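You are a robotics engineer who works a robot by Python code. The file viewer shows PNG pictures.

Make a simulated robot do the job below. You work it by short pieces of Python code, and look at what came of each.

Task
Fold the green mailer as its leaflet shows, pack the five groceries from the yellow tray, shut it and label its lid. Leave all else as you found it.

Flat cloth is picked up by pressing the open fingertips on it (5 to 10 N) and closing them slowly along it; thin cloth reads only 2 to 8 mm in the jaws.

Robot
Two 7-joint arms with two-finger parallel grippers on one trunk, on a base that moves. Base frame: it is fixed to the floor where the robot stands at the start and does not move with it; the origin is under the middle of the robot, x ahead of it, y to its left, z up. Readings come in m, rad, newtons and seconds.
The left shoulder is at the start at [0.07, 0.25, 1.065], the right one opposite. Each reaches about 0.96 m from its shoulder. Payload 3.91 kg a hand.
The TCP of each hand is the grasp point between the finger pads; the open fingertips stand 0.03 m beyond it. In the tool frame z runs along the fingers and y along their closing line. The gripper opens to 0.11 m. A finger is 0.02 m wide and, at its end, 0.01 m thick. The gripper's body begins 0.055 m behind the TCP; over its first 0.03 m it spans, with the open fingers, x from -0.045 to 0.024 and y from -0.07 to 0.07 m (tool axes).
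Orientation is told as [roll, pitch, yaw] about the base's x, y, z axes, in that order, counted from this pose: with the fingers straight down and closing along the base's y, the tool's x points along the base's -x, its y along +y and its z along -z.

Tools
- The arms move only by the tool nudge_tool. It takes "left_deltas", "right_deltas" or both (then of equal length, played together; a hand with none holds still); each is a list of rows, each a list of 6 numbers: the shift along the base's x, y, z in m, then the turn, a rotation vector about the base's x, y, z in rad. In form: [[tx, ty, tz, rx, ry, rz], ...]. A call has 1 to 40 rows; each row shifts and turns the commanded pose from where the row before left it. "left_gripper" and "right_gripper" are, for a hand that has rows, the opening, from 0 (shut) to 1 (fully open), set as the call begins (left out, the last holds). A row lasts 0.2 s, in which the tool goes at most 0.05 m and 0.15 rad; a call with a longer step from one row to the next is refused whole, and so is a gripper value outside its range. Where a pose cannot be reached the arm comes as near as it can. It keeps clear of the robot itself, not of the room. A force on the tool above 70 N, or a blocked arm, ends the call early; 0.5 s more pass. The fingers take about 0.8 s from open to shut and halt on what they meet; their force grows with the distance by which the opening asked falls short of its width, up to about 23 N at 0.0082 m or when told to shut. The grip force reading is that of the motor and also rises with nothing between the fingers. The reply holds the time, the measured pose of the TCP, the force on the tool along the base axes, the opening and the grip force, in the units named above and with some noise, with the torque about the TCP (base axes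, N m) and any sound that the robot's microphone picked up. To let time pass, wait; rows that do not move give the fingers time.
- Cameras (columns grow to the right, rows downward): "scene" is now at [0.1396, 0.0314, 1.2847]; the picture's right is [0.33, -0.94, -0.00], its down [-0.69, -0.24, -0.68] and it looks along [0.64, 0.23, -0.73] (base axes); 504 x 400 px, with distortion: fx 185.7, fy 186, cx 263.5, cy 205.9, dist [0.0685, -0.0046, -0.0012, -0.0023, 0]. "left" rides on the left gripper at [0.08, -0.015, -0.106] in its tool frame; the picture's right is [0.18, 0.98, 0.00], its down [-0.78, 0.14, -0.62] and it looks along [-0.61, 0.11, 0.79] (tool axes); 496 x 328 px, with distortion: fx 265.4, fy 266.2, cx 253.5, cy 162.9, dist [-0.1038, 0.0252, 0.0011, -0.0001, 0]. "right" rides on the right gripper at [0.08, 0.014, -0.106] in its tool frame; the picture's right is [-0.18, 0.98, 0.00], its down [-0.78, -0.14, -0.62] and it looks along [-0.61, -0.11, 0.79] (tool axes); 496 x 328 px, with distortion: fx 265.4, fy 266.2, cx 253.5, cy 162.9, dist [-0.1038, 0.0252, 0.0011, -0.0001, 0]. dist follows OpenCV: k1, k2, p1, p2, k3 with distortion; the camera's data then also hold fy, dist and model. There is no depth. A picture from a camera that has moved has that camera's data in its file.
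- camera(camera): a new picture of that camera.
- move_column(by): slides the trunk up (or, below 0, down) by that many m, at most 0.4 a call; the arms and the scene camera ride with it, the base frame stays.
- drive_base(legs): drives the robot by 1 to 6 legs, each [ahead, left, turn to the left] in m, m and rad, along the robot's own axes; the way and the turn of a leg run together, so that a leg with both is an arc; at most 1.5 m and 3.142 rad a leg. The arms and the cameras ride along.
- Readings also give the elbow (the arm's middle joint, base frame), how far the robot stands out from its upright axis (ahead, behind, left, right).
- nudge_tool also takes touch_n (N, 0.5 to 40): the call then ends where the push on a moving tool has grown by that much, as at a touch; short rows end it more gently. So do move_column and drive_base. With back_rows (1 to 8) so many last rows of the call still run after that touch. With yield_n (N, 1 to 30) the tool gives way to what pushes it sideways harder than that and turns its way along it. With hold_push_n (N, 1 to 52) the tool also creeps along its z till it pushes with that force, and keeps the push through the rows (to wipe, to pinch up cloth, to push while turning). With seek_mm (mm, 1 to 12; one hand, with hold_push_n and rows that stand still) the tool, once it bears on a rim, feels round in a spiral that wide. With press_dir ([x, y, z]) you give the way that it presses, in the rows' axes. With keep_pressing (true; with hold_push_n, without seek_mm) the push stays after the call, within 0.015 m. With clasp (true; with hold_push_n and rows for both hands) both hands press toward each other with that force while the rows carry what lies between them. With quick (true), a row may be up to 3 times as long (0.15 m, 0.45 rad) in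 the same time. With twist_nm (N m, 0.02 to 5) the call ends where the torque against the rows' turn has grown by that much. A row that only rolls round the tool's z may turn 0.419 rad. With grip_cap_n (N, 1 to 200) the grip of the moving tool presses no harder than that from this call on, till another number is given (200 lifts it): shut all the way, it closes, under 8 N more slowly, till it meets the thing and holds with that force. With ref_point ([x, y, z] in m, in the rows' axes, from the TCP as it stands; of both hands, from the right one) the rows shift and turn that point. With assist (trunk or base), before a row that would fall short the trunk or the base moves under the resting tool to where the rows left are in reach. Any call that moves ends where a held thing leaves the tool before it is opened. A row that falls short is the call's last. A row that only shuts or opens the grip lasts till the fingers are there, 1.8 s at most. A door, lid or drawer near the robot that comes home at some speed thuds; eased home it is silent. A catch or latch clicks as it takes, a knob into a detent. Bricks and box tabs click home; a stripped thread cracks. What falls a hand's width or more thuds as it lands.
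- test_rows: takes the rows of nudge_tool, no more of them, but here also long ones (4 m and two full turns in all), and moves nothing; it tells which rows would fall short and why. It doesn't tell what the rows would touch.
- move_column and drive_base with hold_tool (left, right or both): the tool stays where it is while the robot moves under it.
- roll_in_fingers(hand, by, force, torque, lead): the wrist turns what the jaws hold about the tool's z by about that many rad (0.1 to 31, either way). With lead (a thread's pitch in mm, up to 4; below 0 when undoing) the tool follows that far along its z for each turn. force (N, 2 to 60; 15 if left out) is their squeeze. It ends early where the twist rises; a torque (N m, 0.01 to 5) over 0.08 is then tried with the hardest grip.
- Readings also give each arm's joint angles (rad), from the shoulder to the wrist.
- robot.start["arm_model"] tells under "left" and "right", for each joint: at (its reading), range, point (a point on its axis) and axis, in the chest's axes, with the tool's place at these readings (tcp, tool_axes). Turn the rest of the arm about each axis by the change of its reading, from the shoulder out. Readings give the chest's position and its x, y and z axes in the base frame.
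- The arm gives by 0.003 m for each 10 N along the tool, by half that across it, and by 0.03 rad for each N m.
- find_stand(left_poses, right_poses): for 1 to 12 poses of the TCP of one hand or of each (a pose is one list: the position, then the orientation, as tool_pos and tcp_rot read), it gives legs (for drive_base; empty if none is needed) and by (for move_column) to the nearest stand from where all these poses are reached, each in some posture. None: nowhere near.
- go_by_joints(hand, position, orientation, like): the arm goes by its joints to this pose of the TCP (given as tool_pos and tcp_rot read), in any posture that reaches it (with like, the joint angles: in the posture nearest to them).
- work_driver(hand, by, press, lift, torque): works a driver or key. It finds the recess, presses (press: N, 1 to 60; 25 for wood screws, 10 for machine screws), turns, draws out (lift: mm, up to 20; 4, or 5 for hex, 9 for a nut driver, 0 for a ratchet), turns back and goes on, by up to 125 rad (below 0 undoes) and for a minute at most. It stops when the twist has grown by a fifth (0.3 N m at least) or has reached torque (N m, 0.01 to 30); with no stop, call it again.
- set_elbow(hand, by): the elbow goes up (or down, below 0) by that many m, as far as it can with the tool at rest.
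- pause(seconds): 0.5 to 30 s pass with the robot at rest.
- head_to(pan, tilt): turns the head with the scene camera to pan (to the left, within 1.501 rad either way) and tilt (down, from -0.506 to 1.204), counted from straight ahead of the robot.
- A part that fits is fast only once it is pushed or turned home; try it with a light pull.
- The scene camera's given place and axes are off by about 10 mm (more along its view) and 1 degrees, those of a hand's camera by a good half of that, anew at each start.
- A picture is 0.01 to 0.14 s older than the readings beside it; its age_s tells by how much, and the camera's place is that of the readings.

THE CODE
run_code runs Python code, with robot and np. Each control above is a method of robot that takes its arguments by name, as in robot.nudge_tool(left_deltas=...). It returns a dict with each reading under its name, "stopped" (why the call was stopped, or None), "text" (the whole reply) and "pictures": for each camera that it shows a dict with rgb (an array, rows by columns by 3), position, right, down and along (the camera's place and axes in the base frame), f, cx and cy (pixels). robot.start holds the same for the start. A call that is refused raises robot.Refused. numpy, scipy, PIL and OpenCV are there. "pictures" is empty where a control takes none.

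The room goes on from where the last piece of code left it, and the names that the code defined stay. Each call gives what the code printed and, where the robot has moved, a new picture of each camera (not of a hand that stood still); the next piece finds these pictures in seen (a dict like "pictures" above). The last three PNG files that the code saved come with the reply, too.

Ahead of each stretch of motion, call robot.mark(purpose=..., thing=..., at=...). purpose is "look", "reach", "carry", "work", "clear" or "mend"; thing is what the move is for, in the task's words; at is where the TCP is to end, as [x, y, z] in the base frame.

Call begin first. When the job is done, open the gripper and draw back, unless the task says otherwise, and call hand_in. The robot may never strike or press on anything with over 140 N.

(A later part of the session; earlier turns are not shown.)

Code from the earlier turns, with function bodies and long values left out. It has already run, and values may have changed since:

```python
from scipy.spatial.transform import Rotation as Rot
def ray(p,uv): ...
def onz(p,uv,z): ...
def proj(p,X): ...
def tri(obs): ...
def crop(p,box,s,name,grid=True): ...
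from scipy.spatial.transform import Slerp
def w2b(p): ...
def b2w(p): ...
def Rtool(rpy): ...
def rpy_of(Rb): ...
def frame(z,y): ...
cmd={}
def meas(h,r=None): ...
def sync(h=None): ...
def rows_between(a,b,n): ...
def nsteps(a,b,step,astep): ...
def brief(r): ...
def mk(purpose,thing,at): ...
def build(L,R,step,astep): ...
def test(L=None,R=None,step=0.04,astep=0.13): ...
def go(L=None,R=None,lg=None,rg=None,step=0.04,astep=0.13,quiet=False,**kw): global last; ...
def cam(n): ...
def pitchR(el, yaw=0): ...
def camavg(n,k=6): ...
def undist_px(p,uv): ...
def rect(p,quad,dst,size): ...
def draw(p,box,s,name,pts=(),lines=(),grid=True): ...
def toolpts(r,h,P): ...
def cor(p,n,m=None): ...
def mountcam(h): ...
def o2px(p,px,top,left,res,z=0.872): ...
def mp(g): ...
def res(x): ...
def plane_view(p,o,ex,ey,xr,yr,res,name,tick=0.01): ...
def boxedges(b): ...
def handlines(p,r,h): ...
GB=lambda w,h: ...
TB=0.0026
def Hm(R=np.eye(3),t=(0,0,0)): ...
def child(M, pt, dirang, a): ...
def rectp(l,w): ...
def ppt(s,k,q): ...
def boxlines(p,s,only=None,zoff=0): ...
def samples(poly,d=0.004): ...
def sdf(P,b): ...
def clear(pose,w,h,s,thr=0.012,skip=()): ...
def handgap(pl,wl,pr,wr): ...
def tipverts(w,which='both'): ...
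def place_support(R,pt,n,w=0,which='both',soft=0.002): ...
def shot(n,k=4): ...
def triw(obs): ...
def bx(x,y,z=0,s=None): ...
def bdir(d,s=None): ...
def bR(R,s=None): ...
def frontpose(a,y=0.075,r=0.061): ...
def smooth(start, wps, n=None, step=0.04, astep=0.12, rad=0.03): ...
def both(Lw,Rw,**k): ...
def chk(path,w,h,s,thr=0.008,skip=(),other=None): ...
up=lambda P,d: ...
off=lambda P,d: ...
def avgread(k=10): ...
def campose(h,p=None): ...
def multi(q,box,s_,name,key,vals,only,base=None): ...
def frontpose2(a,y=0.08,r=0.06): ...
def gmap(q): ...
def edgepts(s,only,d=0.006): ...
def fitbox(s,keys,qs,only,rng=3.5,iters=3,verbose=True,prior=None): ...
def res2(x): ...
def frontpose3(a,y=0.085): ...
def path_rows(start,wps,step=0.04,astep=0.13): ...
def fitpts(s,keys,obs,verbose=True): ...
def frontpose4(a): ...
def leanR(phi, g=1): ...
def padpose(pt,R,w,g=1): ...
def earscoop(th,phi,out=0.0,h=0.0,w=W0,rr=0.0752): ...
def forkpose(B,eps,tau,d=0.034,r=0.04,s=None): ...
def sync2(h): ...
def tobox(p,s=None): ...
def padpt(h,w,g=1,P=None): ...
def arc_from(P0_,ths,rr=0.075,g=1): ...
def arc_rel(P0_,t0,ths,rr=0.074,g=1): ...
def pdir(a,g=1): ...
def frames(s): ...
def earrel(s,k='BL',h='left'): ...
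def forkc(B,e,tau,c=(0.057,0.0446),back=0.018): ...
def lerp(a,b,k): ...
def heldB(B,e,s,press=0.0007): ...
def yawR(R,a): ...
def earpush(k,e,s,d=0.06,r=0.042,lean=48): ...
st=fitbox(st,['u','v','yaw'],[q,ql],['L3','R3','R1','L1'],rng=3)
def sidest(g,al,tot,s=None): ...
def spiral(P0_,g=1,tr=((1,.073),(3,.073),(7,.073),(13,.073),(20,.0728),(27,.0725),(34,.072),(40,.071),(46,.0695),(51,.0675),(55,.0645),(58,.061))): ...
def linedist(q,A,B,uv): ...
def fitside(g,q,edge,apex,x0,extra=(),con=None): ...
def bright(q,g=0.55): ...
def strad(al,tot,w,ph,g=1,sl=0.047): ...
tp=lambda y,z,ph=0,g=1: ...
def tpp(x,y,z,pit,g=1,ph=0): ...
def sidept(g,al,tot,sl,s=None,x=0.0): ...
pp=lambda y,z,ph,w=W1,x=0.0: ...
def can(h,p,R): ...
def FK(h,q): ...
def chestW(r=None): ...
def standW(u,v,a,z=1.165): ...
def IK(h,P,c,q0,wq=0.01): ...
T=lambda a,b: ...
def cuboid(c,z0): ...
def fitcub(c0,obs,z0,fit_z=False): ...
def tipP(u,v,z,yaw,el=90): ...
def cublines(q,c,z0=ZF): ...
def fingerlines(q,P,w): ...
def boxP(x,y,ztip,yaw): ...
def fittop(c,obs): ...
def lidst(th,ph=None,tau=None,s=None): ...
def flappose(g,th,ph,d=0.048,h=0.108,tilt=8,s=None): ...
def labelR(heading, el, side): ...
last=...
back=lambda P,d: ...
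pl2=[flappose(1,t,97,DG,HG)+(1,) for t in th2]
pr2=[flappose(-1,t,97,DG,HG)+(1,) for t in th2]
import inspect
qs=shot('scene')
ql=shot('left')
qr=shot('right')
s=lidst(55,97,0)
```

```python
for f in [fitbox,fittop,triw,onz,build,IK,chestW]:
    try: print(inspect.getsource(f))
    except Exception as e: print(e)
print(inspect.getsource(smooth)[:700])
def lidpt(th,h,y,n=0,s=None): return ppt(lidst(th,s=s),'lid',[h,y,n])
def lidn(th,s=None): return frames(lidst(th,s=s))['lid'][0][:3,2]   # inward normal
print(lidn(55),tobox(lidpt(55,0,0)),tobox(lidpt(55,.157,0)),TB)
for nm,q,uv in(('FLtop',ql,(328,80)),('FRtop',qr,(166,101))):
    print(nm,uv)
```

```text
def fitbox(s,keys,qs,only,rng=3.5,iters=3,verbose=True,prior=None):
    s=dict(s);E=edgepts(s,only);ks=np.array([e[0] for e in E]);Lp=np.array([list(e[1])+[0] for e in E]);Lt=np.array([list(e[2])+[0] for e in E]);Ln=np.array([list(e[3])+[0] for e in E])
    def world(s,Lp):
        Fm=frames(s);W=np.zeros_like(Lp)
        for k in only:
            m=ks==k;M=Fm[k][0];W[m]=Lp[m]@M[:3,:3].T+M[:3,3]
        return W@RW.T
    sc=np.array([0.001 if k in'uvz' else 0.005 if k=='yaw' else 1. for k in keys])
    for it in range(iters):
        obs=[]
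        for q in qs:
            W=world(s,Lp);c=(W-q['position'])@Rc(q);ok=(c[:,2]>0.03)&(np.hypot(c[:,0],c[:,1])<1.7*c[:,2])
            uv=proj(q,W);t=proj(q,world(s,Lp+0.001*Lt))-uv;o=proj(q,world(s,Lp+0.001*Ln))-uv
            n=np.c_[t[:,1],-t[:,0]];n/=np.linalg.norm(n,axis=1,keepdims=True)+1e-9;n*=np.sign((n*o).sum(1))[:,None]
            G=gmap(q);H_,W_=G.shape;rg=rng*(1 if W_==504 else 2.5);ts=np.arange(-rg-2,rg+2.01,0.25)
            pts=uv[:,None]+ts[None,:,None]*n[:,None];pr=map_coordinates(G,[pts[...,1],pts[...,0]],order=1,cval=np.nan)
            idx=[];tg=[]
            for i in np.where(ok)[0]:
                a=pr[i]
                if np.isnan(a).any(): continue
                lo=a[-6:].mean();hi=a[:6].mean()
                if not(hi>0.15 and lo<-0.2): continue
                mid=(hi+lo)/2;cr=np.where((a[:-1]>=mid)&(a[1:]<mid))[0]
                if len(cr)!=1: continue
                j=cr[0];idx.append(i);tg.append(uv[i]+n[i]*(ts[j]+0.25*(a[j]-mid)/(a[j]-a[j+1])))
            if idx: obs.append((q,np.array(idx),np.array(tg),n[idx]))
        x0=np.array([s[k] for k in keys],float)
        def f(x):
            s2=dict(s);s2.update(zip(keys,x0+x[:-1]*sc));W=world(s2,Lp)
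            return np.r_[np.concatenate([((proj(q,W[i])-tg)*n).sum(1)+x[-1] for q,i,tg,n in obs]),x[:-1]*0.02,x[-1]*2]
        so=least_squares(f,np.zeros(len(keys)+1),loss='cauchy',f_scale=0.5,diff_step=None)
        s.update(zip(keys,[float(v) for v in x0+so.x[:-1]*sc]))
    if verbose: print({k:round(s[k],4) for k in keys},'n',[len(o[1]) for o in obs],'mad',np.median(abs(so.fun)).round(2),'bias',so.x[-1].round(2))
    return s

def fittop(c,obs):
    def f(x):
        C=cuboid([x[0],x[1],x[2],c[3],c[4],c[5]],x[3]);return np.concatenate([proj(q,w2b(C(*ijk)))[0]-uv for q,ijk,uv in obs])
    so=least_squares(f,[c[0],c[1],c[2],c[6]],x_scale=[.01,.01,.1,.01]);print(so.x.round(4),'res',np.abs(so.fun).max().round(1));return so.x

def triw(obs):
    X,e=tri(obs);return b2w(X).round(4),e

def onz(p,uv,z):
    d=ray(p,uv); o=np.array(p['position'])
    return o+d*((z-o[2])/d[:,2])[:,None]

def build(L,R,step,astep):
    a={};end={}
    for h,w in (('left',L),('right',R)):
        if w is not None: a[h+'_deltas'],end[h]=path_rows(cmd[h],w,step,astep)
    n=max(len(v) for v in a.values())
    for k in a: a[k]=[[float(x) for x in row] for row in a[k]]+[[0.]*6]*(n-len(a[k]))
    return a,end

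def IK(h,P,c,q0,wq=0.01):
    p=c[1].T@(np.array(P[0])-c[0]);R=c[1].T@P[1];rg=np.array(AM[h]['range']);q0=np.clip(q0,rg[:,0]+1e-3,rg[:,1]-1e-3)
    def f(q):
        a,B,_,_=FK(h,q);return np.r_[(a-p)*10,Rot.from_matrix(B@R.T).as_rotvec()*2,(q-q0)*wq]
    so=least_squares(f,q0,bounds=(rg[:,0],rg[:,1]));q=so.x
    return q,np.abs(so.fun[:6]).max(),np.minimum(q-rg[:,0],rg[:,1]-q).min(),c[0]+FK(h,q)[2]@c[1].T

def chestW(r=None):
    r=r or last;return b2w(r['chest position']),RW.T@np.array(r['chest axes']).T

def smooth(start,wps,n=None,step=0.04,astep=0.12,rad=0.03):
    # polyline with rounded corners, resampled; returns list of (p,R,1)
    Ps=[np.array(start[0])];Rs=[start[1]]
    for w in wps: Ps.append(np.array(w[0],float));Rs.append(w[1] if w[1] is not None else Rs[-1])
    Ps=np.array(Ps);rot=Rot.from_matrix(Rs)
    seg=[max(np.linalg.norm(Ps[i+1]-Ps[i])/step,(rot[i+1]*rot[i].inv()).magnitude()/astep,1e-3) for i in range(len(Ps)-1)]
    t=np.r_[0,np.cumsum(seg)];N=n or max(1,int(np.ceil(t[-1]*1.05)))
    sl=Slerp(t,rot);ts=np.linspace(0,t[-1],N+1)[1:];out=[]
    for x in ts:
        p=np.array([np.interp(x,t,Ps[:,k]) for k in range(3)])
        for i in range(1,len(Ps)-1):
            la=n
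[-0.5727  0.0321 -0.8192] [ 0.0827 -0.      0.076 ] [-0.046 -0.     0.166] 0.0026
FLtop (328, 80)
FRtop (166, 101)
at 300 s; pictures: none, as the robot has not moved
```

```python
BY=np.degrees(st['yaw'])
s55=lidst(55,92,0)
RLp=pitchR(88,BY-20)
def pressL(th,h=0.075,y=0.05,gap=0.,R=None):
    R=RLp if R is None else R;n=lidn(th)
    return (place_support(R,lidpt(th,h,y,-TB/2-gap),n),R)
P0=cmd['left'];PA=back(P0,0.04)
Rm=Slerp([0,1],Rot.from_matrix([P0[1],RLp]))
PB=(PA[0]+bdir([0.005,0.075,0.012]),Rm(0.12).as_matrix())
PC=(bx(-0.03,0.195,0.19),Rm(0.8).as_matrix())
PE=pressL(55,gap=0.008);PD=(PE[0]+bdir([0,0.02,0.035]),RLp)
p1=smooth(P0,[PA,PB],step=0.03,rad=0.015)
p2=smooth(PB,[PC,PD,PE],step=0.04,astep=0.14,rad=0.04)
print(len(p1),len(p2),tobox(PE[0]))
chk(p1,0.016,'left',s55,other=(cmd['right'],0.002));print('--');chk(p2,0.0,'left',s55,thr=0.012,other=(cmd['right'],0.002))
test(L=p1+p2+[pressL(th) for th in(55,62,70,80,90)])
def tuckP(th,tau,d,R,y=0.,gap=0.):
    s=lidst(th,92,tau);M=frames(s)['T'][0];n=M[:3,2]
    return (place_support(R,ppt(s,'T',[d,y,-TB/2-gap]),n),R)
for th,tau,d,el in[(55,0,.055,60),(55,20,.055,60),(55,40,.055,57),(55,60,.055,55),(55,80,.055,52),(55,100,.052,50),(57,108,.05,50),(62,106,.046,50),(68,103,.04,50),(72,100,.034,50)]:
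    P=tuckP(th,tau,d,pitchR(el,BY+0));print(th,tau,tobox(P[0]).round(3),tobox(ppt(lidst(th,92,tau),'T',[.07,0,0])).round(4),clear(P,0,'right',lidst(th,92,tau),0.012),handgap(pressL(th),0,P,0))
```

```text
5 11 [0.0368 0.0505 0.1578]
left 0 [0.463 0.16  0.984] ['DL/tip+ 1.5'] (0.088, 'body', 'body')
--
left 10 [0.574 0.098 1.018] ['lid/tip- 8.0'] (0.111, 'body', 'body')
21 rows: every row is in reach
55 0 [-0.097 -0.     0.23 ] [-0.1033 -0.      0.2062] ['T/tip- 0.3'] (0.021, 'cam', 'body')
55 20 [-0.105 -0.     0.212] [-0.1136 -0.      0.1841] ['T/tip+ 0.3'] (0.019, 'cam', 'bump')
55 40 [-0.109 -0.     0.193] [-0.1157 -0.      0.1599] ['T/tip- 0.2'] (0.024, 'cam', 'bump')
55 60 [-0.108 -0.     0.173] [-0.1094  0.      0.1364] ['T/tip+ 0.3'] (0.026, 'cam', 'bump')
55 80 [-0.109 -0.     0.149] [-0.0955 -0.      0.1165] ['T/tip+ 0.2'] (0.038, 'cam', 'bump')
55 100 [-0.096 -0.     0.136] [-0.0755 -0.      0.1026] ['T/tip- 0.0'] (0.039, 'cam', 'bump')
57 108 [-0.09 -0.    0.13] [-0.0671 -0.      0.0938] ['T/tip+ 0.9'] (0.036, 'cam', 'bump')
62 106 [-0.094 -0.     0.122] [-0.0705 -0.      0.0812] ['T/tip+ 1.0'] (0.037, 'cam', 'bump')
68 103 [-0.097 -0.     0.112] [-0.0739  0.      0.0656] ['F/tip- 6.6', 'T/tip+ 0.0'] (0.038, 'cam', 'bump')
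72 100 [-0.1   -0.     0.108] [-0.0764 -0.      0.0552] ['F/tip- 3.8', 'T/tip+ 1.0'] (0.038, 'cam', 'bump')
at 300 s; pictures: scene
```

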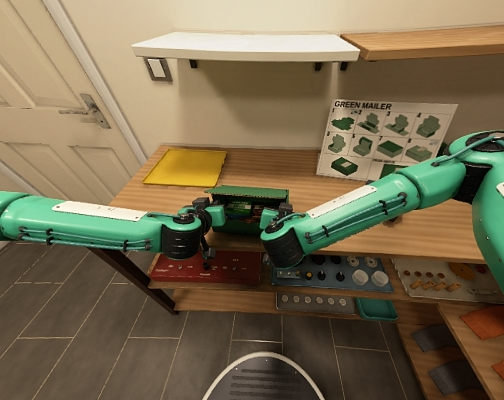

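```python
RLp=pitchR(88,BY-45)
Rm=Slerp([0,1],Rot.from_matrix([P0[1],RLp]))
PB=(PA[0]+bdir([0.005,0.075,0.012]),Rm(0.12).as_matrix())
PC=(bx(-0.03,0.195,0.19),Rm(0.75).as_matrix())
PE=pressL(55,gap=0.006);PD=(PE[0]+bdir([0,0.02,0.035]),RLp)
p1=smooth(P0,[PA,PB],step=0.03,rad=0.015)
p2=smooth(PB,[PC,PD,PE],step=0.04,astep=0.145,rad=0.04)
chk(p1,0.016,'left',s55,other=(cmd['right'],0.002));print('--');chk(p2,0.0,'left',s55,thr=0.012,other=(cmd['right'],0.002))
for tau in(0,20,40,60): print(handgap(pressL(55),0,tuckP(55,tau,.055,pitchR(60,BY+10)),0))
t=test(L=p1+p2+[pressL(th) for th in(55,62,70,80,90)])
if 'every row' in t['text']:
    mk('clear','left dust flap',PB[0])
    go(L=[(P0[0],P0[1],2)]+p1,lg=0.016,quiet=True)
    mk('reach','lid of the green mailer',PE[0])
    r=go(L=p2,lg=0.0)
    qs=shot('scene');ql=shot('left');qr=shot('right')
    draw(bright(qs),(180,140,340,280),6,'a.png',lines=boxlines(qs,s55))
    draw(bright(ql),(0,0,496,328),2,'b.png',lines=boxlines(ql,s55))
    draw(bright(qr),(0,0,496,328),2,'c.png',lines=boxlines(qr,s55))
```

```text
left 0 [0.463 0.16  0.984] ['DL/tip+ 1.5'] (0.088, 'body', 'body')
--
left 11 [0.574 0.096 1.016] ['lid/tip- 5.9'] (0.112, 'body', 'body')
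(0.051, 'body', 'tip+')
(0.06, 'body', 'tip+')
(0.068, 'cam', 'bump')
(0.068, 'cam', 'bump')
22 rows: every row is in reach
t=305.4 stopped=None
 L p=[0.5715 0.0978 1.0186] z=[ 0.02 -0.02 -1.  ] y=[ 0.74  0.67 -0.  ] F=[ 0.2 -0.3 -1.3] T=[ 0.02 -0.01 -0.01] w=0.0000 gf=18.3 q=[ 1.88  0.49 -1.89  1.58  1.84 -1.38  0.18]
 R p=[ 0.4716 -0.051   0.9763] z=[ 0.89 -0.06 -0.46] y=[0.12 0.99 0.1 ] F=[-0.1  0.8 -0.1] T=[-0.05  0.22  0.14] w=0.0019 gf=23.4 q=[ 1.65  0.31 -1.95  2.21  0.44 -1.77  2.17]
  left joints allow a turn about the tool's z of: [3.142, -3.142]
at 305 s; pictures: scene, left, a.png, b.png, c.png
```

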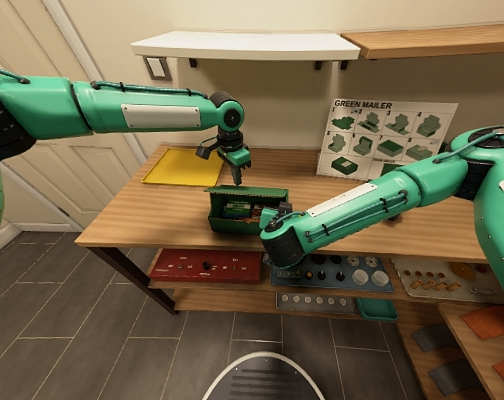

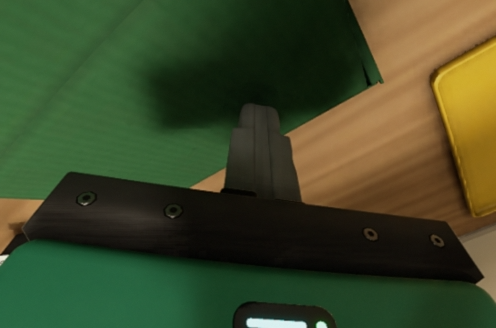

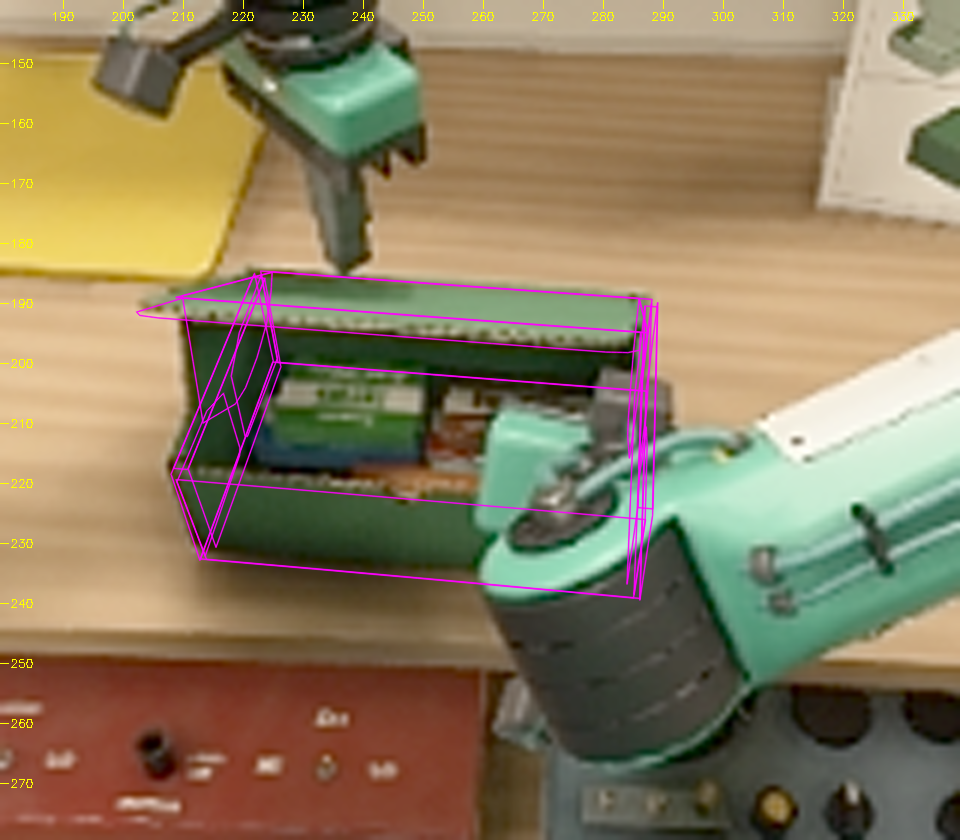

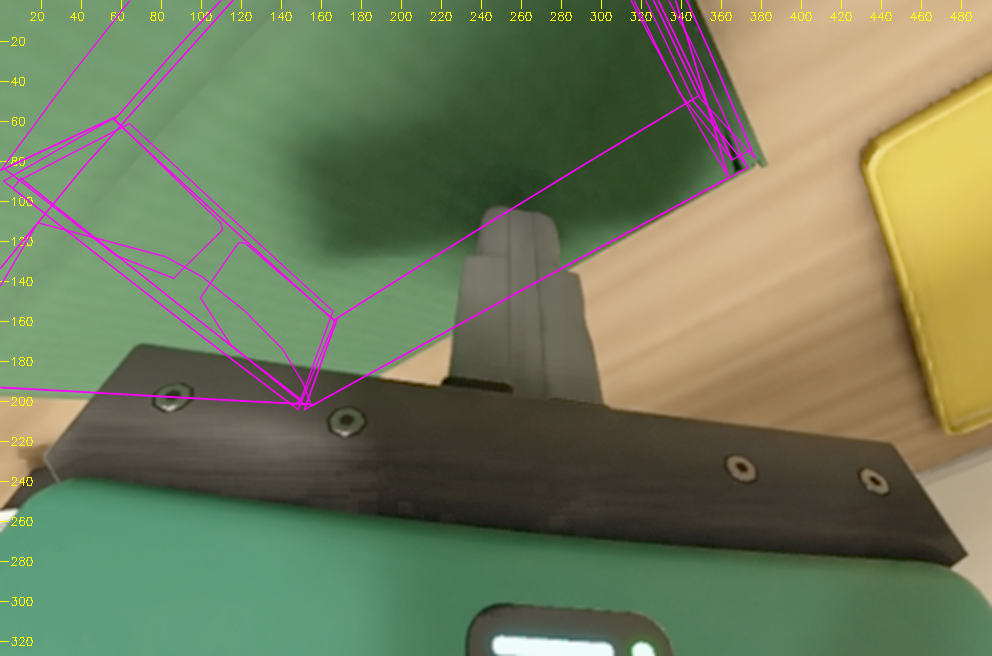

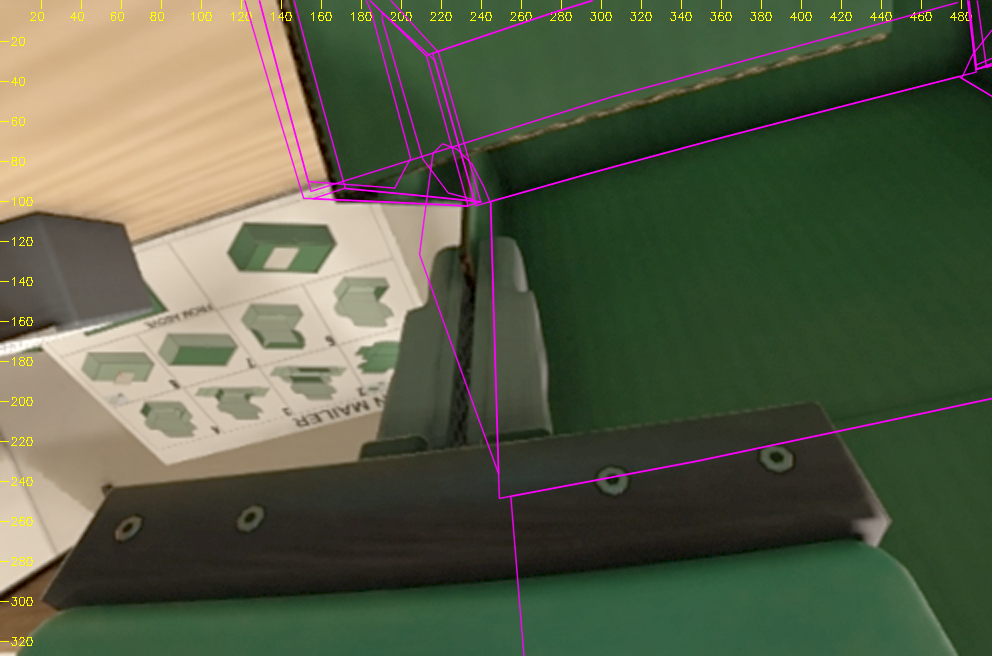

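```python
sf=fitbox(s55,['u','v','yaw','lid'],[qs,ql,qr],['base','F','B','L1','R1','L2','R2','lid','T'])
sf2=fitbox(s55,['u','v','yaw','lid'],[ql,qr],['base','F','B','L1','R1','L2','R2','lid','T'])
sync2('left');print(cmd['left'][0],PE[0])
mk('work','lid of the green mailer (hold it)',pressL(55)[0])
Pt=(pressL(55,gap=-0.005)[0],RLp)
r=go(L=[(Pt[0],Pt[1],5)],touch_n=2.5)
print('gap',(pressL(55)[0]-meas('left')[0])@lidn(55))
```

```text
{'u': 0.5376, 'v': 0.051, 'yaw': -0.0397, 'lid': 56.4748} n [252, 63, 6] mad 0.46 bias -0.46
{'u': 0.5401, 'v': 0.0523, 'yaw': -0.0366, 'lid': 56.1615} n [67, 12] mad 0.15 bias -2.92
[0.5719 0.0975 1.0192] [0.5739 0.0958 1.0164]
t=306.8 stopped=stopped in row 4 (left hand): the force on the tool changed by as much as was asked; the commanded pose now lies on the row's line, as far along as the tool got
 L p=[0.5691 0.096  1.0139] z=[ 0.02 -0.03 -1.  ] y=[ 0.74  0.67 -0.  ] F=[-0.3  0.5  1.3] T=[-0.03 -0.01  0.  ] w=0.0000 gf=18.2 q=[ 1.87  0.49 -1.88  1.59  1.83 -1.37  0.18]
 R p=[ 0.4717 -0.0509  0.9765] z=[ 0.89 -0.06 -0.46] y=[0.11 0.99 0.1 ] F=[-0.5 -0.8  0.7] T=[-0.05  0.05  0.05] w=0.0019 gf=22.7 q=[ 1.65  0.31 -1.95  2.21  0.44 -1.77  2.17]
  left joints allow a turn about the tool's z of: [3.142, -3.142]
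  stopped in row 4 (left hand): the force on the tool changed by as much as was asked; the commanded pose now lies on the row's line, as far along as the tool got
gap 0.0011982046325308296
at 307 s; pictures: scene, left
```

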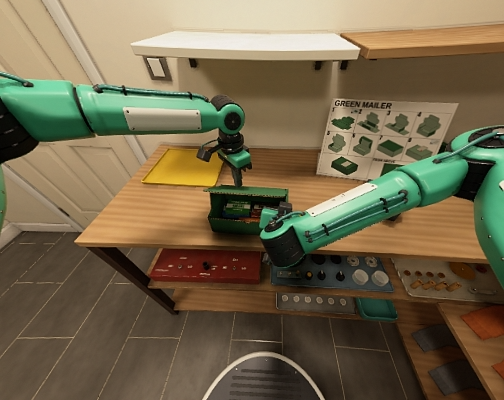

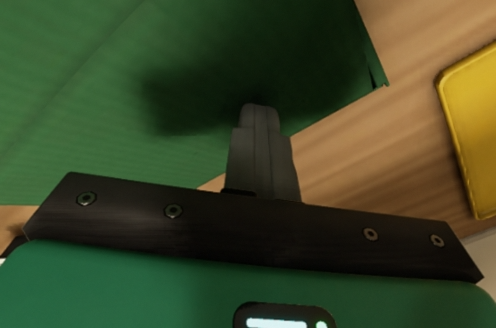

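```python
st_old=dict(st);st.update(u=0.5376,v=0.051,yaw=-0.042);BY=np.degrees(st['yaw']);s55=lidst(54.5,92,0)
PL55=cmd['left']
P0=cmd['right'];PA=back(P0,0.05)
def tipB(x,y,z,el,yw):
    R=pitchR(el,BY+yw);return (bx(x,y,z)-0.03*R[:,2],R)
PB=tipB(-0.125,-0.10,0.175,36,4);PC=tipB(-0.132,-0.055,0.228,52,12);RT0=pitchR(60,BY+15)
PE=tuckP(54.5,0,.052,RT0,gap=0.007);PD=(PE[0]+bdir([-0.006,-0.008,0.014]),RT0)
pa=smooth(P0,[PA,PB,PC,PD,PE],step=0.03,astep=0.13,rad=0.025)
print(len(pa));chk(pa,0.016,'right',s55,thr=0.014,other=(PL55,0))
seq=[(54.5,0,.052,60),(55,15,.053,60),(55,30,.054,59),(55,45,.055,58),(55,60,.055,56),(55,75,.055,54),(55,90,.054,52),(55,105,.052,50)]
pb=[tuckP(th,tau,d,pitchR(el,BY+15)) for th,tau,d,el in seq]
t=test(R=pa+pb)
c=chestW();q=np.array(last['right_joint angles'])
for P in pa+pb:
    q,e,m,el=IK('right',P,c,q);print(tobox(P[0]).round(3),q.round(2),round(e,3),round(m,2))
```

```text
10
right 0 [ 0.446 -0.052  0.986] ['DR/tip- 6.0'] (0.121, 'body', 'body')
right 8 [0.435 0.036 1.11 ] ['T/tip+ 10.4'] (0.057, 'body', 'tip+')
right 9 [0.45  0.05  1.096] ['T/tip+ 5.8'] (0.039, 'body', 'tip+')
18 rows: every row is in reach
[-0.087 -0.106  0.126] [ 1.65  0.3  -1.93  2.26  0.46 -1.84  2.2 ] 0.0 0.17
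[-0.109 -0.105  0.142] [ 1.67  0.28 -1.89  2.32  0.52 -1.89  2.2 ] 0.0 0.12
[-0.127 -0.104  0.164] [ 1.71  0.3  -1.82  2.37  0.63 -1.87  2.13] 0.0 0.14
[-0.143 -0.101  0.187] [ 1.75  0.31 -1.74  2.4   0.76 -1.84  2.05] 0.0 0.11
[-0.149 -0.089  0.21 ] [ 1.78  0.32 -1.63  2.38  0.92 -1.79  1.95] 0.0 0.14
[-0.15  -0.073  0.233] [ 1.8   0.32 -1.53  2.31  1.08 -1.73  1.84] 0.0 0.21
[-0.143 -0.056  0.248] [ 1.8   0.3  -1.47  2.22  1.2  -1.69  1.72] 0.0 0.3
[-0.124 -0.038  0.251] [ 1.79  0.28 -1.46  2.12  1.24 -1.66  1.63] 0.0 0.35
[-0.102 -0.02   0.25 ] [ 1.77  0.25 -1.46  2.01  1.27 -1.63  1.54] 0.0 0.38
[-0.088 -0.004  0.236] [ 1.75  0.22 -1.48  1.94  1.26 -1.6   1.5 ] 0.0 0.41
[-0.092 -0.004  0.23 ] [ 1.74  0.22 -1.49  1.96  1.25 -1.6   1.52] 0.0 0.41
[-0.101 -0.003  0.217] [ 1.73  0.21 -1.5   1.98  1.23 -1.6   1.55] 0.0 0.41
[-0.106 -0.002  0.203] [ 1.71  0.21 -1.53  2.01  1.19 -1.59  1.59] 0.0 0.42
[-0.108 -0.001  0.189] [ 1.7   0.2  -1.55  2.02  1.14 -1.58  1.61] 0.0 0.43
[-0.108 -0.001  0.174] [ 1.68  0.2  -1.59  2.04  1.07 -1.57  1.64] 0.0 0.44
[-0.11  -0.002  0.155] [ 1.65  0.2  -1.63  2.06  1.   -1.56  1.68] 0.0 0.45
[-0.105 -0.003  0.142] [ 1.64  0.2  -1.66  2.07  0.93 -1.55  1.7 ] 0.0 0.44
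[-0.093 -0.003  0.135] [ 1.63  0.21 -1.68  2.06  0.88 -1.52  1.7 ] 0.0 0.46
at 307 s; pictures: scene
```

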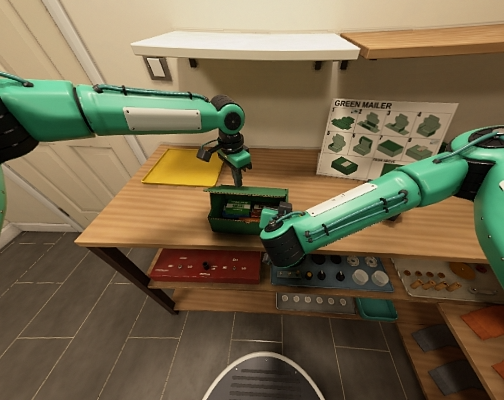

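```python
mk('clear','right dust flap',pa[1][0])
go(R=[(P0[0],P0[1],2)]+pa[:2],rg=0.016)
qs=shot('scene');ql=shot('left');qr=shot('right')
draw(bright(qs),(180,140,340,280),6,'a.png',lines=boxlines(qs,s55))
draw(bright(qr),(0,0,496,328),2,'c.png',lines=boxlines(qr,s55))
```

```text
t=308.2 stopped=None
 L p=[0.5689 0.0959 1.0144] z=[ 0.02 -0.03 -1.  ] y=[ 0.74  0.67 -0.  ] F=[-1.2 -1.1  2.9] T=[-0.01  0.    0.  ] w=0.0000 gf=18.2 q=[ 1.86  0.49 -1.89  1.58  1.82 -1.36  0.18]
 R p=[ 0.4244 -0.0466  1.0042] z=[ 0.88 -0.05 -0.47] y=[0.11 0.99 0.09] F=[ 0.4 -0.2 -0.1] T=[-0.03 -0.02 -0.03] w=0.0159 gf=0.0 q=[ 1.66  0.27 -1.88  2.33  0.52 -1.9   2.19]
  right joints allow a turn about the tool's z of: [1.047, -3.142]
at 308 s; pictures: scene, right, a.png, c.png
```

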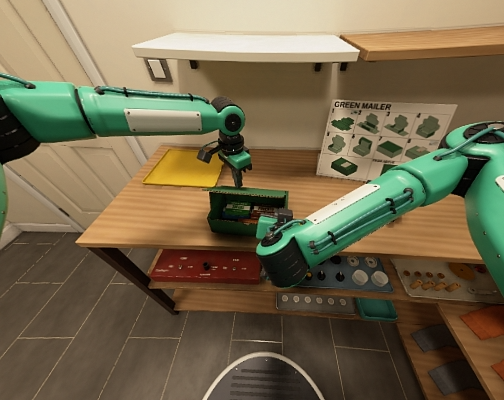

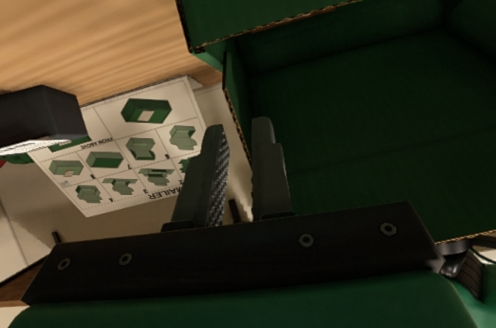

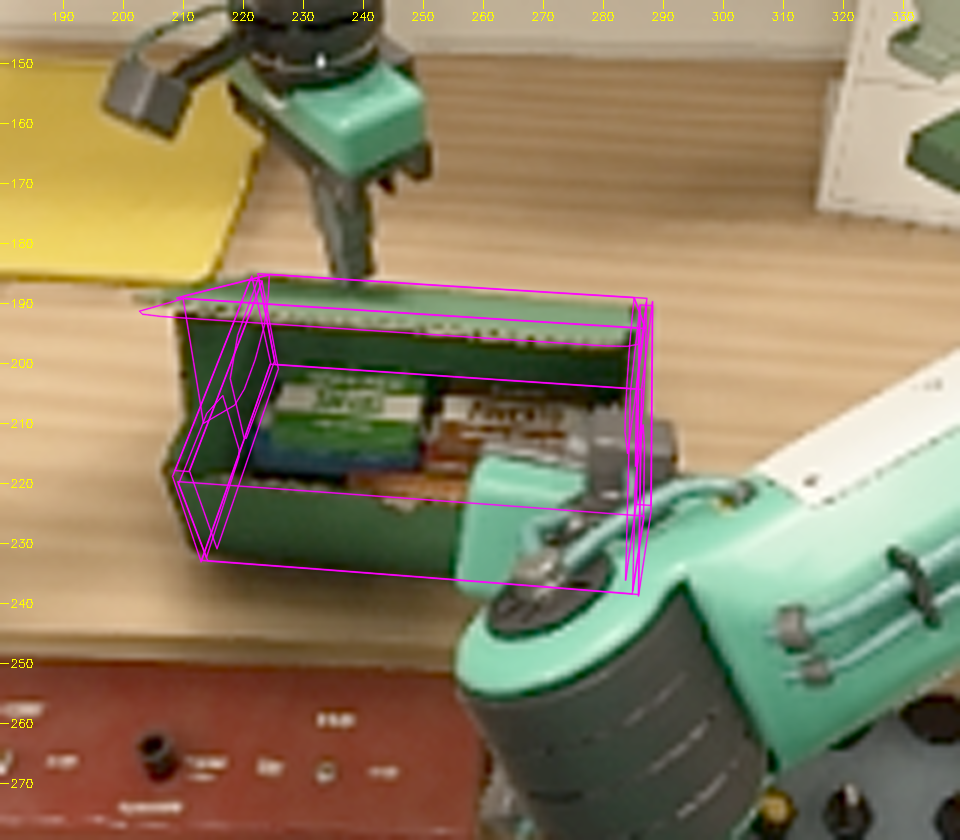

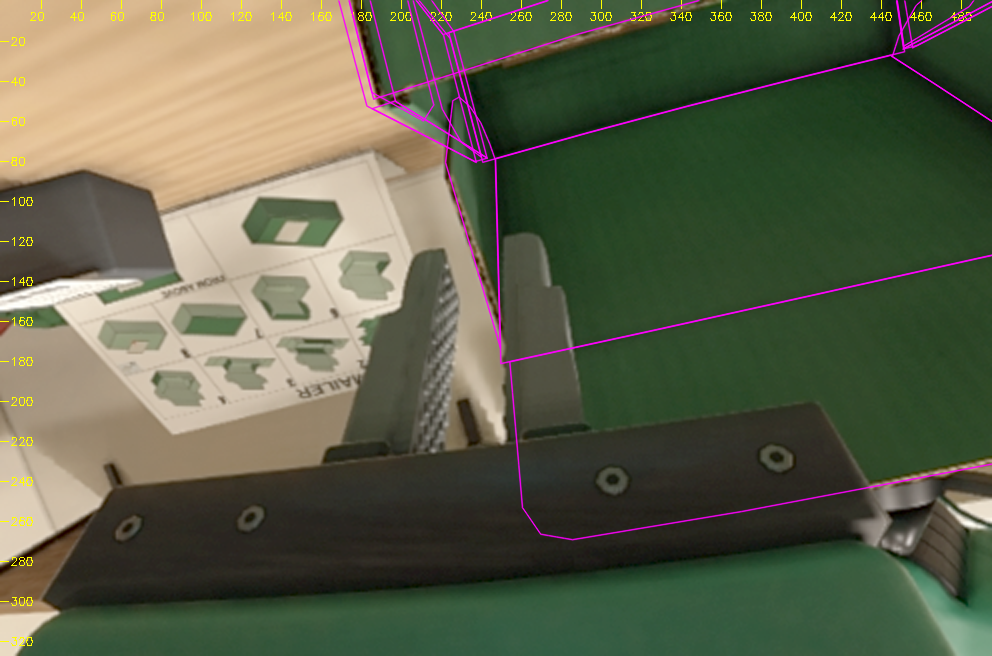

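```python
sf=fitbox(s55,['u','v','yaw','lid'],[qs,ql,qr],['base','F','B','L1','R1','L2','R2','lid','T'])
mk('reach','tuck of the lid',PE[0])
go(R=pa[2:],rg=0.0)
qs=shot('scene');ql=shot('left');qr=shot('right')
sf=fitbox(sf,['u','v','yaw','lid','T'],[qs,ql,qr],['base','F','B','L1','R1','L2','R2','lid','T'])
draw(bright(qs),(180,140,340,280),6,'a.png',lines=boxlines(qs,sf))
draw(bright(ql),(0,0,496,328),2,'b.png',lines=boxlines(ql,sf))
draw(bright(qr),(0,0,496,328),2,'c.png',lines=boxlines(qr,sf))
```

```text
{'u': 0.5342, 'v': 0.0526, 'yaw': -0.066, 'lid': 55.653} n [262, 63, 39] mad 0.48 bias -0.33
t=310.5 stopped=None
 L p=[0.5694 0.0962 1.0139] z=[ 0.03 -0.03 -1.  ] y=[0.75 0.66 0.  ] F=[ 1.4 -1.3  0.8] T=[-0.01 -0.01 -0.04] w=0.0000 gf=18.6 q=[ 1.87  0.49 -1.89  1.59  1.82 -1.36  0.18]
 R p=[0.451  0.0554 1.0986] z=[ 0.49  0.11 -0.87] y=[-0.22  0.98  0.  ] F=[-0.   0.3 -0.1] T=[-0.01  0.    0.01] w=0.0000 gf=17.9 q=[ 1.81  0.22 -1.53  1.94  1.3  -1.55  1.53]
  right joints allow a turn about the tool's z of: [1.571, -4.538]
{'u': 0.5346, 'v': 0.0528, 'yaw': -0.0702, 'lid': 56.232, 'T': 97.2577} n [333, 64, 171] mad 0.54 bias -0.94
at 310 s; pictures: scene, right, a.png, b.png, c.png
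```

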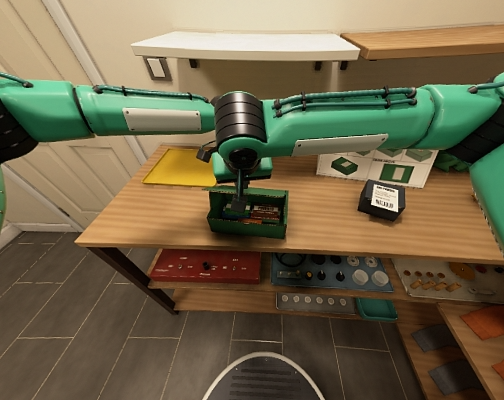

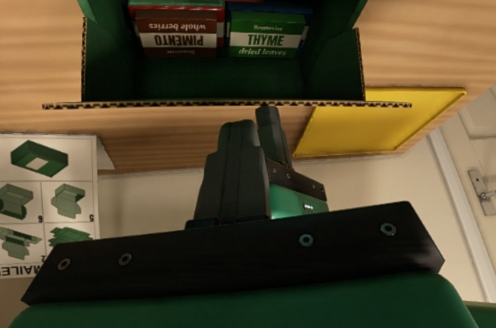

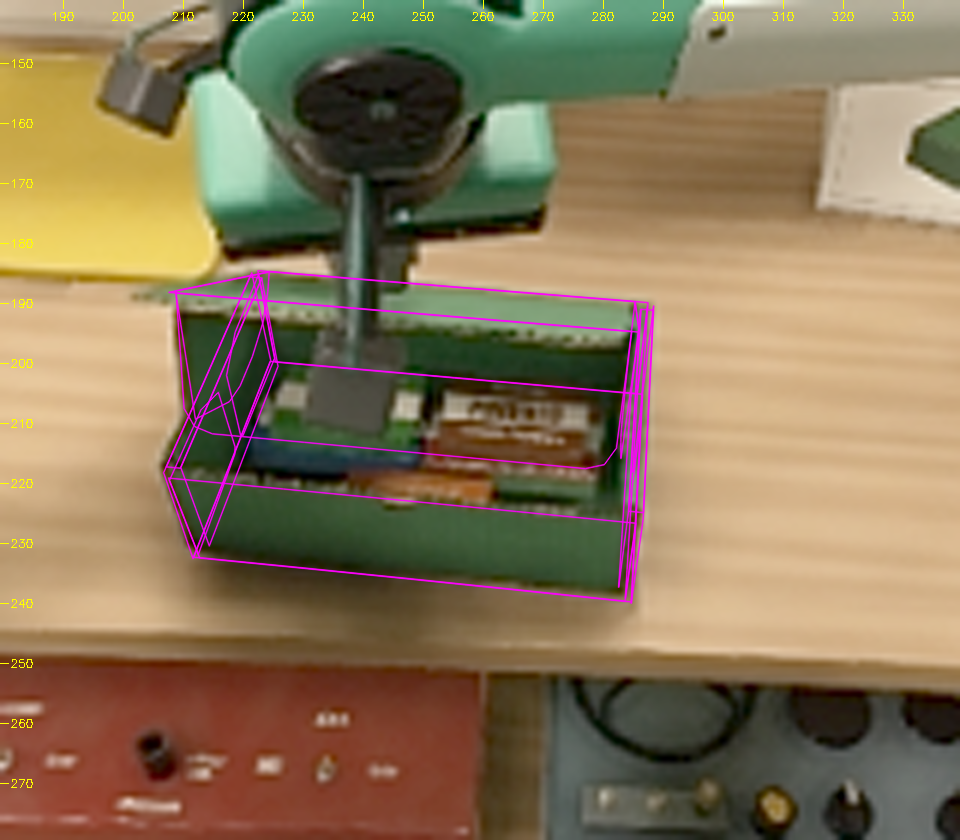

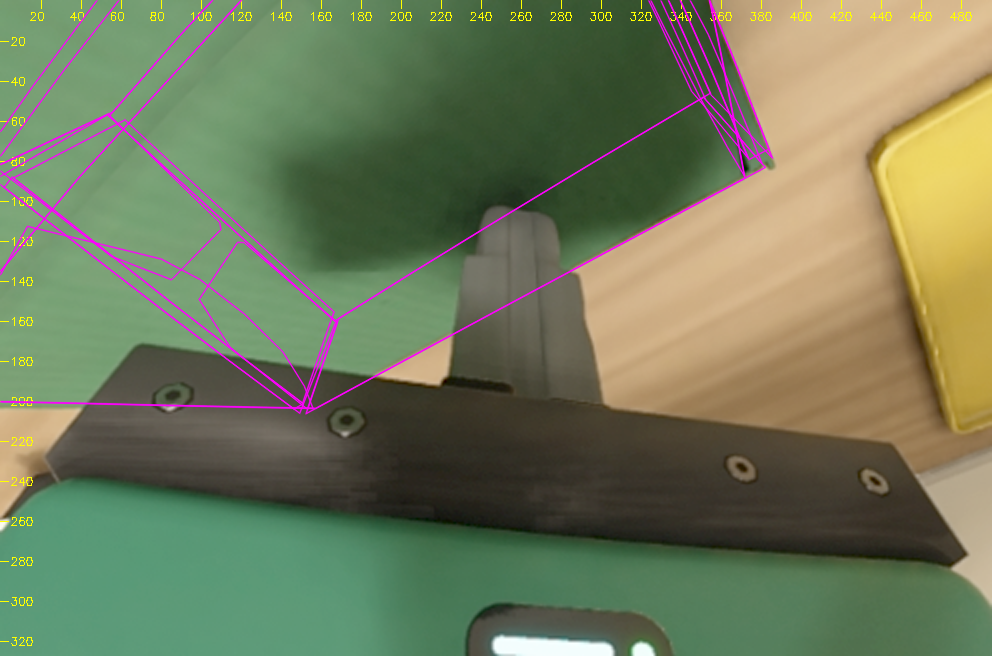

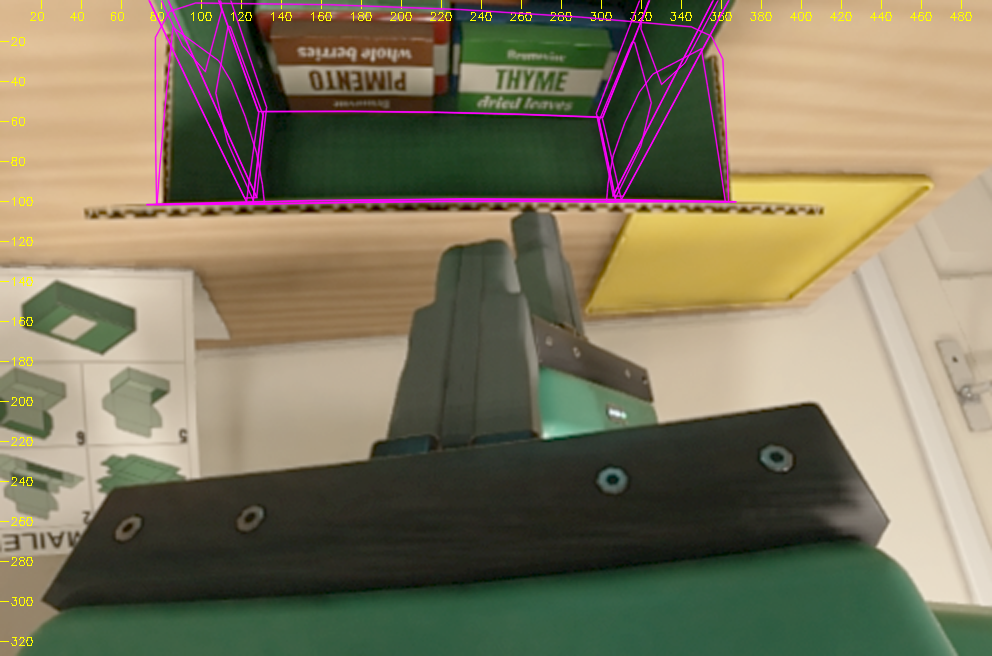

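```python
st.update(u=0.5345,v=0.0528,yaw=-0.068);BY=np.degrees(st['yaw'])
for a,b in(((42.5,106),(284,196.8)),((411,104),(202,189))):
    X,e=triw([(qr,a),(qs,b)]);print(tobox(X).round(4),e)
for th in(53,54,55): print(th,tobox(ppt(lidst(th,92,0),'T',[.07,0,0])).round(4))
s54=lidst(53.5,92,0)
draw(bright(qr),(0,0,496,200),2,'c.png',lines=boxlines(qr,s54,only=['T','lid']))
draw(bright(qs),(190,170,310,250),8,'a.png',lines=boxlines(qs,s54,only=['T','lid','F']))
sync2('right');print(tobox(cmd['right'][0]),tobox(cmd['left'][0]))
for th in (53,54,55): print(th,'Lgap',(pressL(th)[0]-cmd['left'][0])@lidn(th),'Rgap',(tuckP(th,0,.052,RT0)[0]-cmd['right'][0])@lidn(th))
```

```text
[-0.0833 -0.1062  0.1967] [array([-1. , -2.1]), array([-0.1, -0.4])]
[-0.0933  0.1022  0.2066] [array([-0.7,  1.3]), array([-0.1,  0.3])]
53 [-0.0986  0.      0.2126]
54 [-0.101  -0.      0.2094]
55 [-0.1033 -0.      0.2062]
[-0.0843 -0.0034  0.2386] [0.0316 0.0454 0.1537]
53 Lgap -0.001778389462353127 Rgap 0.005463037138774977
54 Lgap -0.00039220335840621924 Rgap 0.009122533633760643
55 Lgap 0.0009937062218897147 Rgap 0.012778855324036541
at 310 s; pictures: c.png, a.png
```

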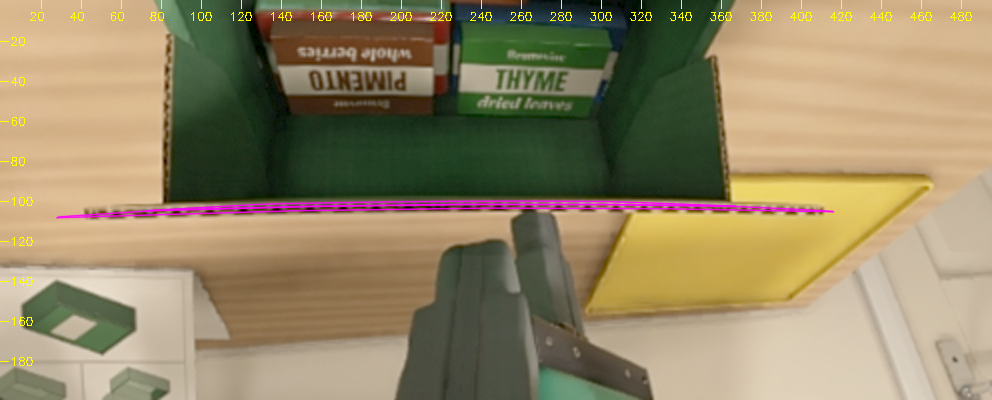

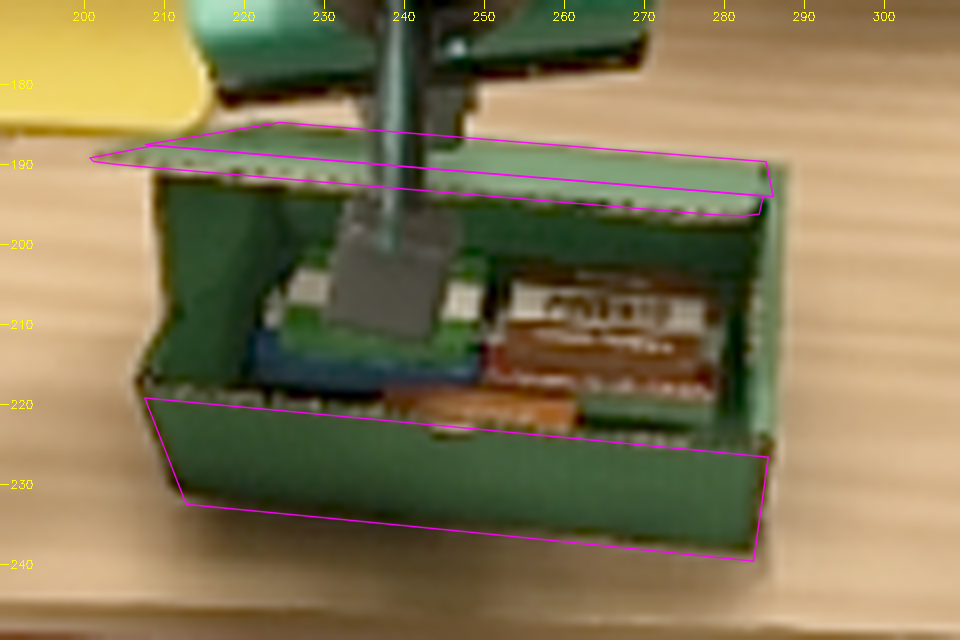

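```python
def tuckP2(th,tau,d,R,y=-0.002,gap=0.,s=None):
    s=lidst(th,92,tau,s=s);M=frames(s)['T'][0];n=M[:3,2]
    c=ppt(s,'T',[d,y,-TB/2-gap]);e=R@np.array([.01,0,.03]);p=c-e
    V=tipverts(0)@R.T+p
    return (p-n*((V-c)@n).max(),R)
seq=[(54,0,60,15),(54,10,57,14),(54,22,53,13),(54,35,48,12),(54,48,43,11),(54.5,61,38,10),(54.5,74,33,9),(54.5,86,30,8),(54.5,96,28,8),(55,103,28,8)]
pb=[tuckP2(th,tau,.051,pitchR(el,BY+yw))+(1,) for th,tau,el,yw in seq]
seq2=[(60,105),(65,104),(69,103)]
pb2=[tuckP2(th,tau,.051,pitchR(28,BY+8))+(1,) for th,tau in seq2]
for (th,tau,*_),P in zip(seq+seq2,pb+pb2):
    s=lidst(th,92,tau);print(th,tau,tobox(P[0]).round(3),tobox(ppt(s,'T',[.066,0,0])).round(4),clear(P,0,'right',s,0.012),handgap(pressL(th),0,P,0))
t=test(R=pb+pb2)
if 'every row' in t['text']:
    mk('work','tuck of the lid',pb[-1][0])
    go(R=pb[:6])
    qs=shot('scene');ql=shot('left');qr=shot('right')
    s=lidst(54.5,92,61)
    draw(bright(qs),(180,140,340,280),6,'a.png',lines=boxlines(qs,s))
    draw(bright(ql),(0,0,496,328),2,'b.png',lines=boxlines(ql,s))
    draw(bright(qr),(0,0,496,328),2,'c.png',lines=boxlines(qr,s))
```

```text
54 0 [-0.09  -0.004  0.231] [-0.0978 -0.      0.207 ] ['T/tip+ 0.3'] (0.047, 'body', 'tip+')
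54 10 [-0.097 -0.004  0.223] [-0.1037 -0.      0.1972] ['T/tip+ 0.3'] (0.052, 'body', 'tip+')
54 22 [-0.103 -0.004  0.212] [-0.1084 -0.      0.1842] ['T/tip+ 0.2'] (0.058, 'body', 'tip+')
54 35 [-0.108 -0.005  0.199] [-0.1104  0.      0.1694] ['T/tip+ 0.0'] (0.064, 'body', 'tip+')
54 48 [-0.109 -0.005  0.187] [-0.1089 -0.      0.1545] ['T/tip+ 0.6'] (0.068, 'body', 'tip+')
54.5 61 [-0.109 -0.005  0.173] [-0.1047 -0.      0.1387] ['T/tip- 0.8'] (0.073, 'body', 'tip+')
54.5 74 [-0.106 -0.005  0.162] [-0.0968  0.      0.126 ] ['T/tip- 0.8'] (0.075, 'body', 'tip+')
54.5 86 [-0.1   -0.005  0.153] [-0.0871 -0.      0.1162] ['T/tip- 0.6'] (0.077, 'body', 'tip+')
54.5 96 [-0.094 -0.005  0.147] [-0.0777 -0.      0.1097] ['T/tip- 0.3'] (0.077, 'body', 'tip+')
55 103 [-0.091 -0.005  0.143] [-0.0707  0.      0.1048] ['T/tip- 0.2'] (0.078, 'body', 'tip+')
60 105 [-0.095 -0.005  0.13 ] [-0.0704 -0.      0.0907] ['T/tip- 0.2'] (0.085, 'body', 'tip+')
65 104 [-0.099 -0.005  0.117] [-0.0722  0.      0.0775] ['T/tip- 0.1'] (0.089, 'fin-', 'tip+')
69 103 [-0.102 -0.005  0.106] [-0.0731  0.      0.0669] ['F/tip+ 7.2', 'T/tip- 0.1'] (0.09, 'tip-', 'tip+')
13 rows: every row is in reach
t=312.3 stopped=None
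 L p=[0.5691 0.0964 1.0137] z=[ 0.03 -0.03 -1.  ] y=[0.75 0.66 0.  ] F=[0.4 0.3 0.4] T=[ 0.03 -0.02 -0.03] w=0.0000 gf=18.1 q=[ 1.87  0.49 -1.88  1.59  1.82 -1.36  0.18]
 R p=[0.4242 0.0513 1.0341] z=[ 0.78  0.09 -0.62] y=[-0.11  0.99  0.  ] F=[0.  0.8 0.7] T=[-0.02 -0.05 -0.04] w=0.0000 gf=18.2 q=[ 1.78  0.12 -1.76  2.15  0.81 -1.66  1.97]
  right joints allow a turn about the tool's z of: [1.571, -3.491]
at 312 s; pictures: scene, right, a.png, b.png, c.png
```

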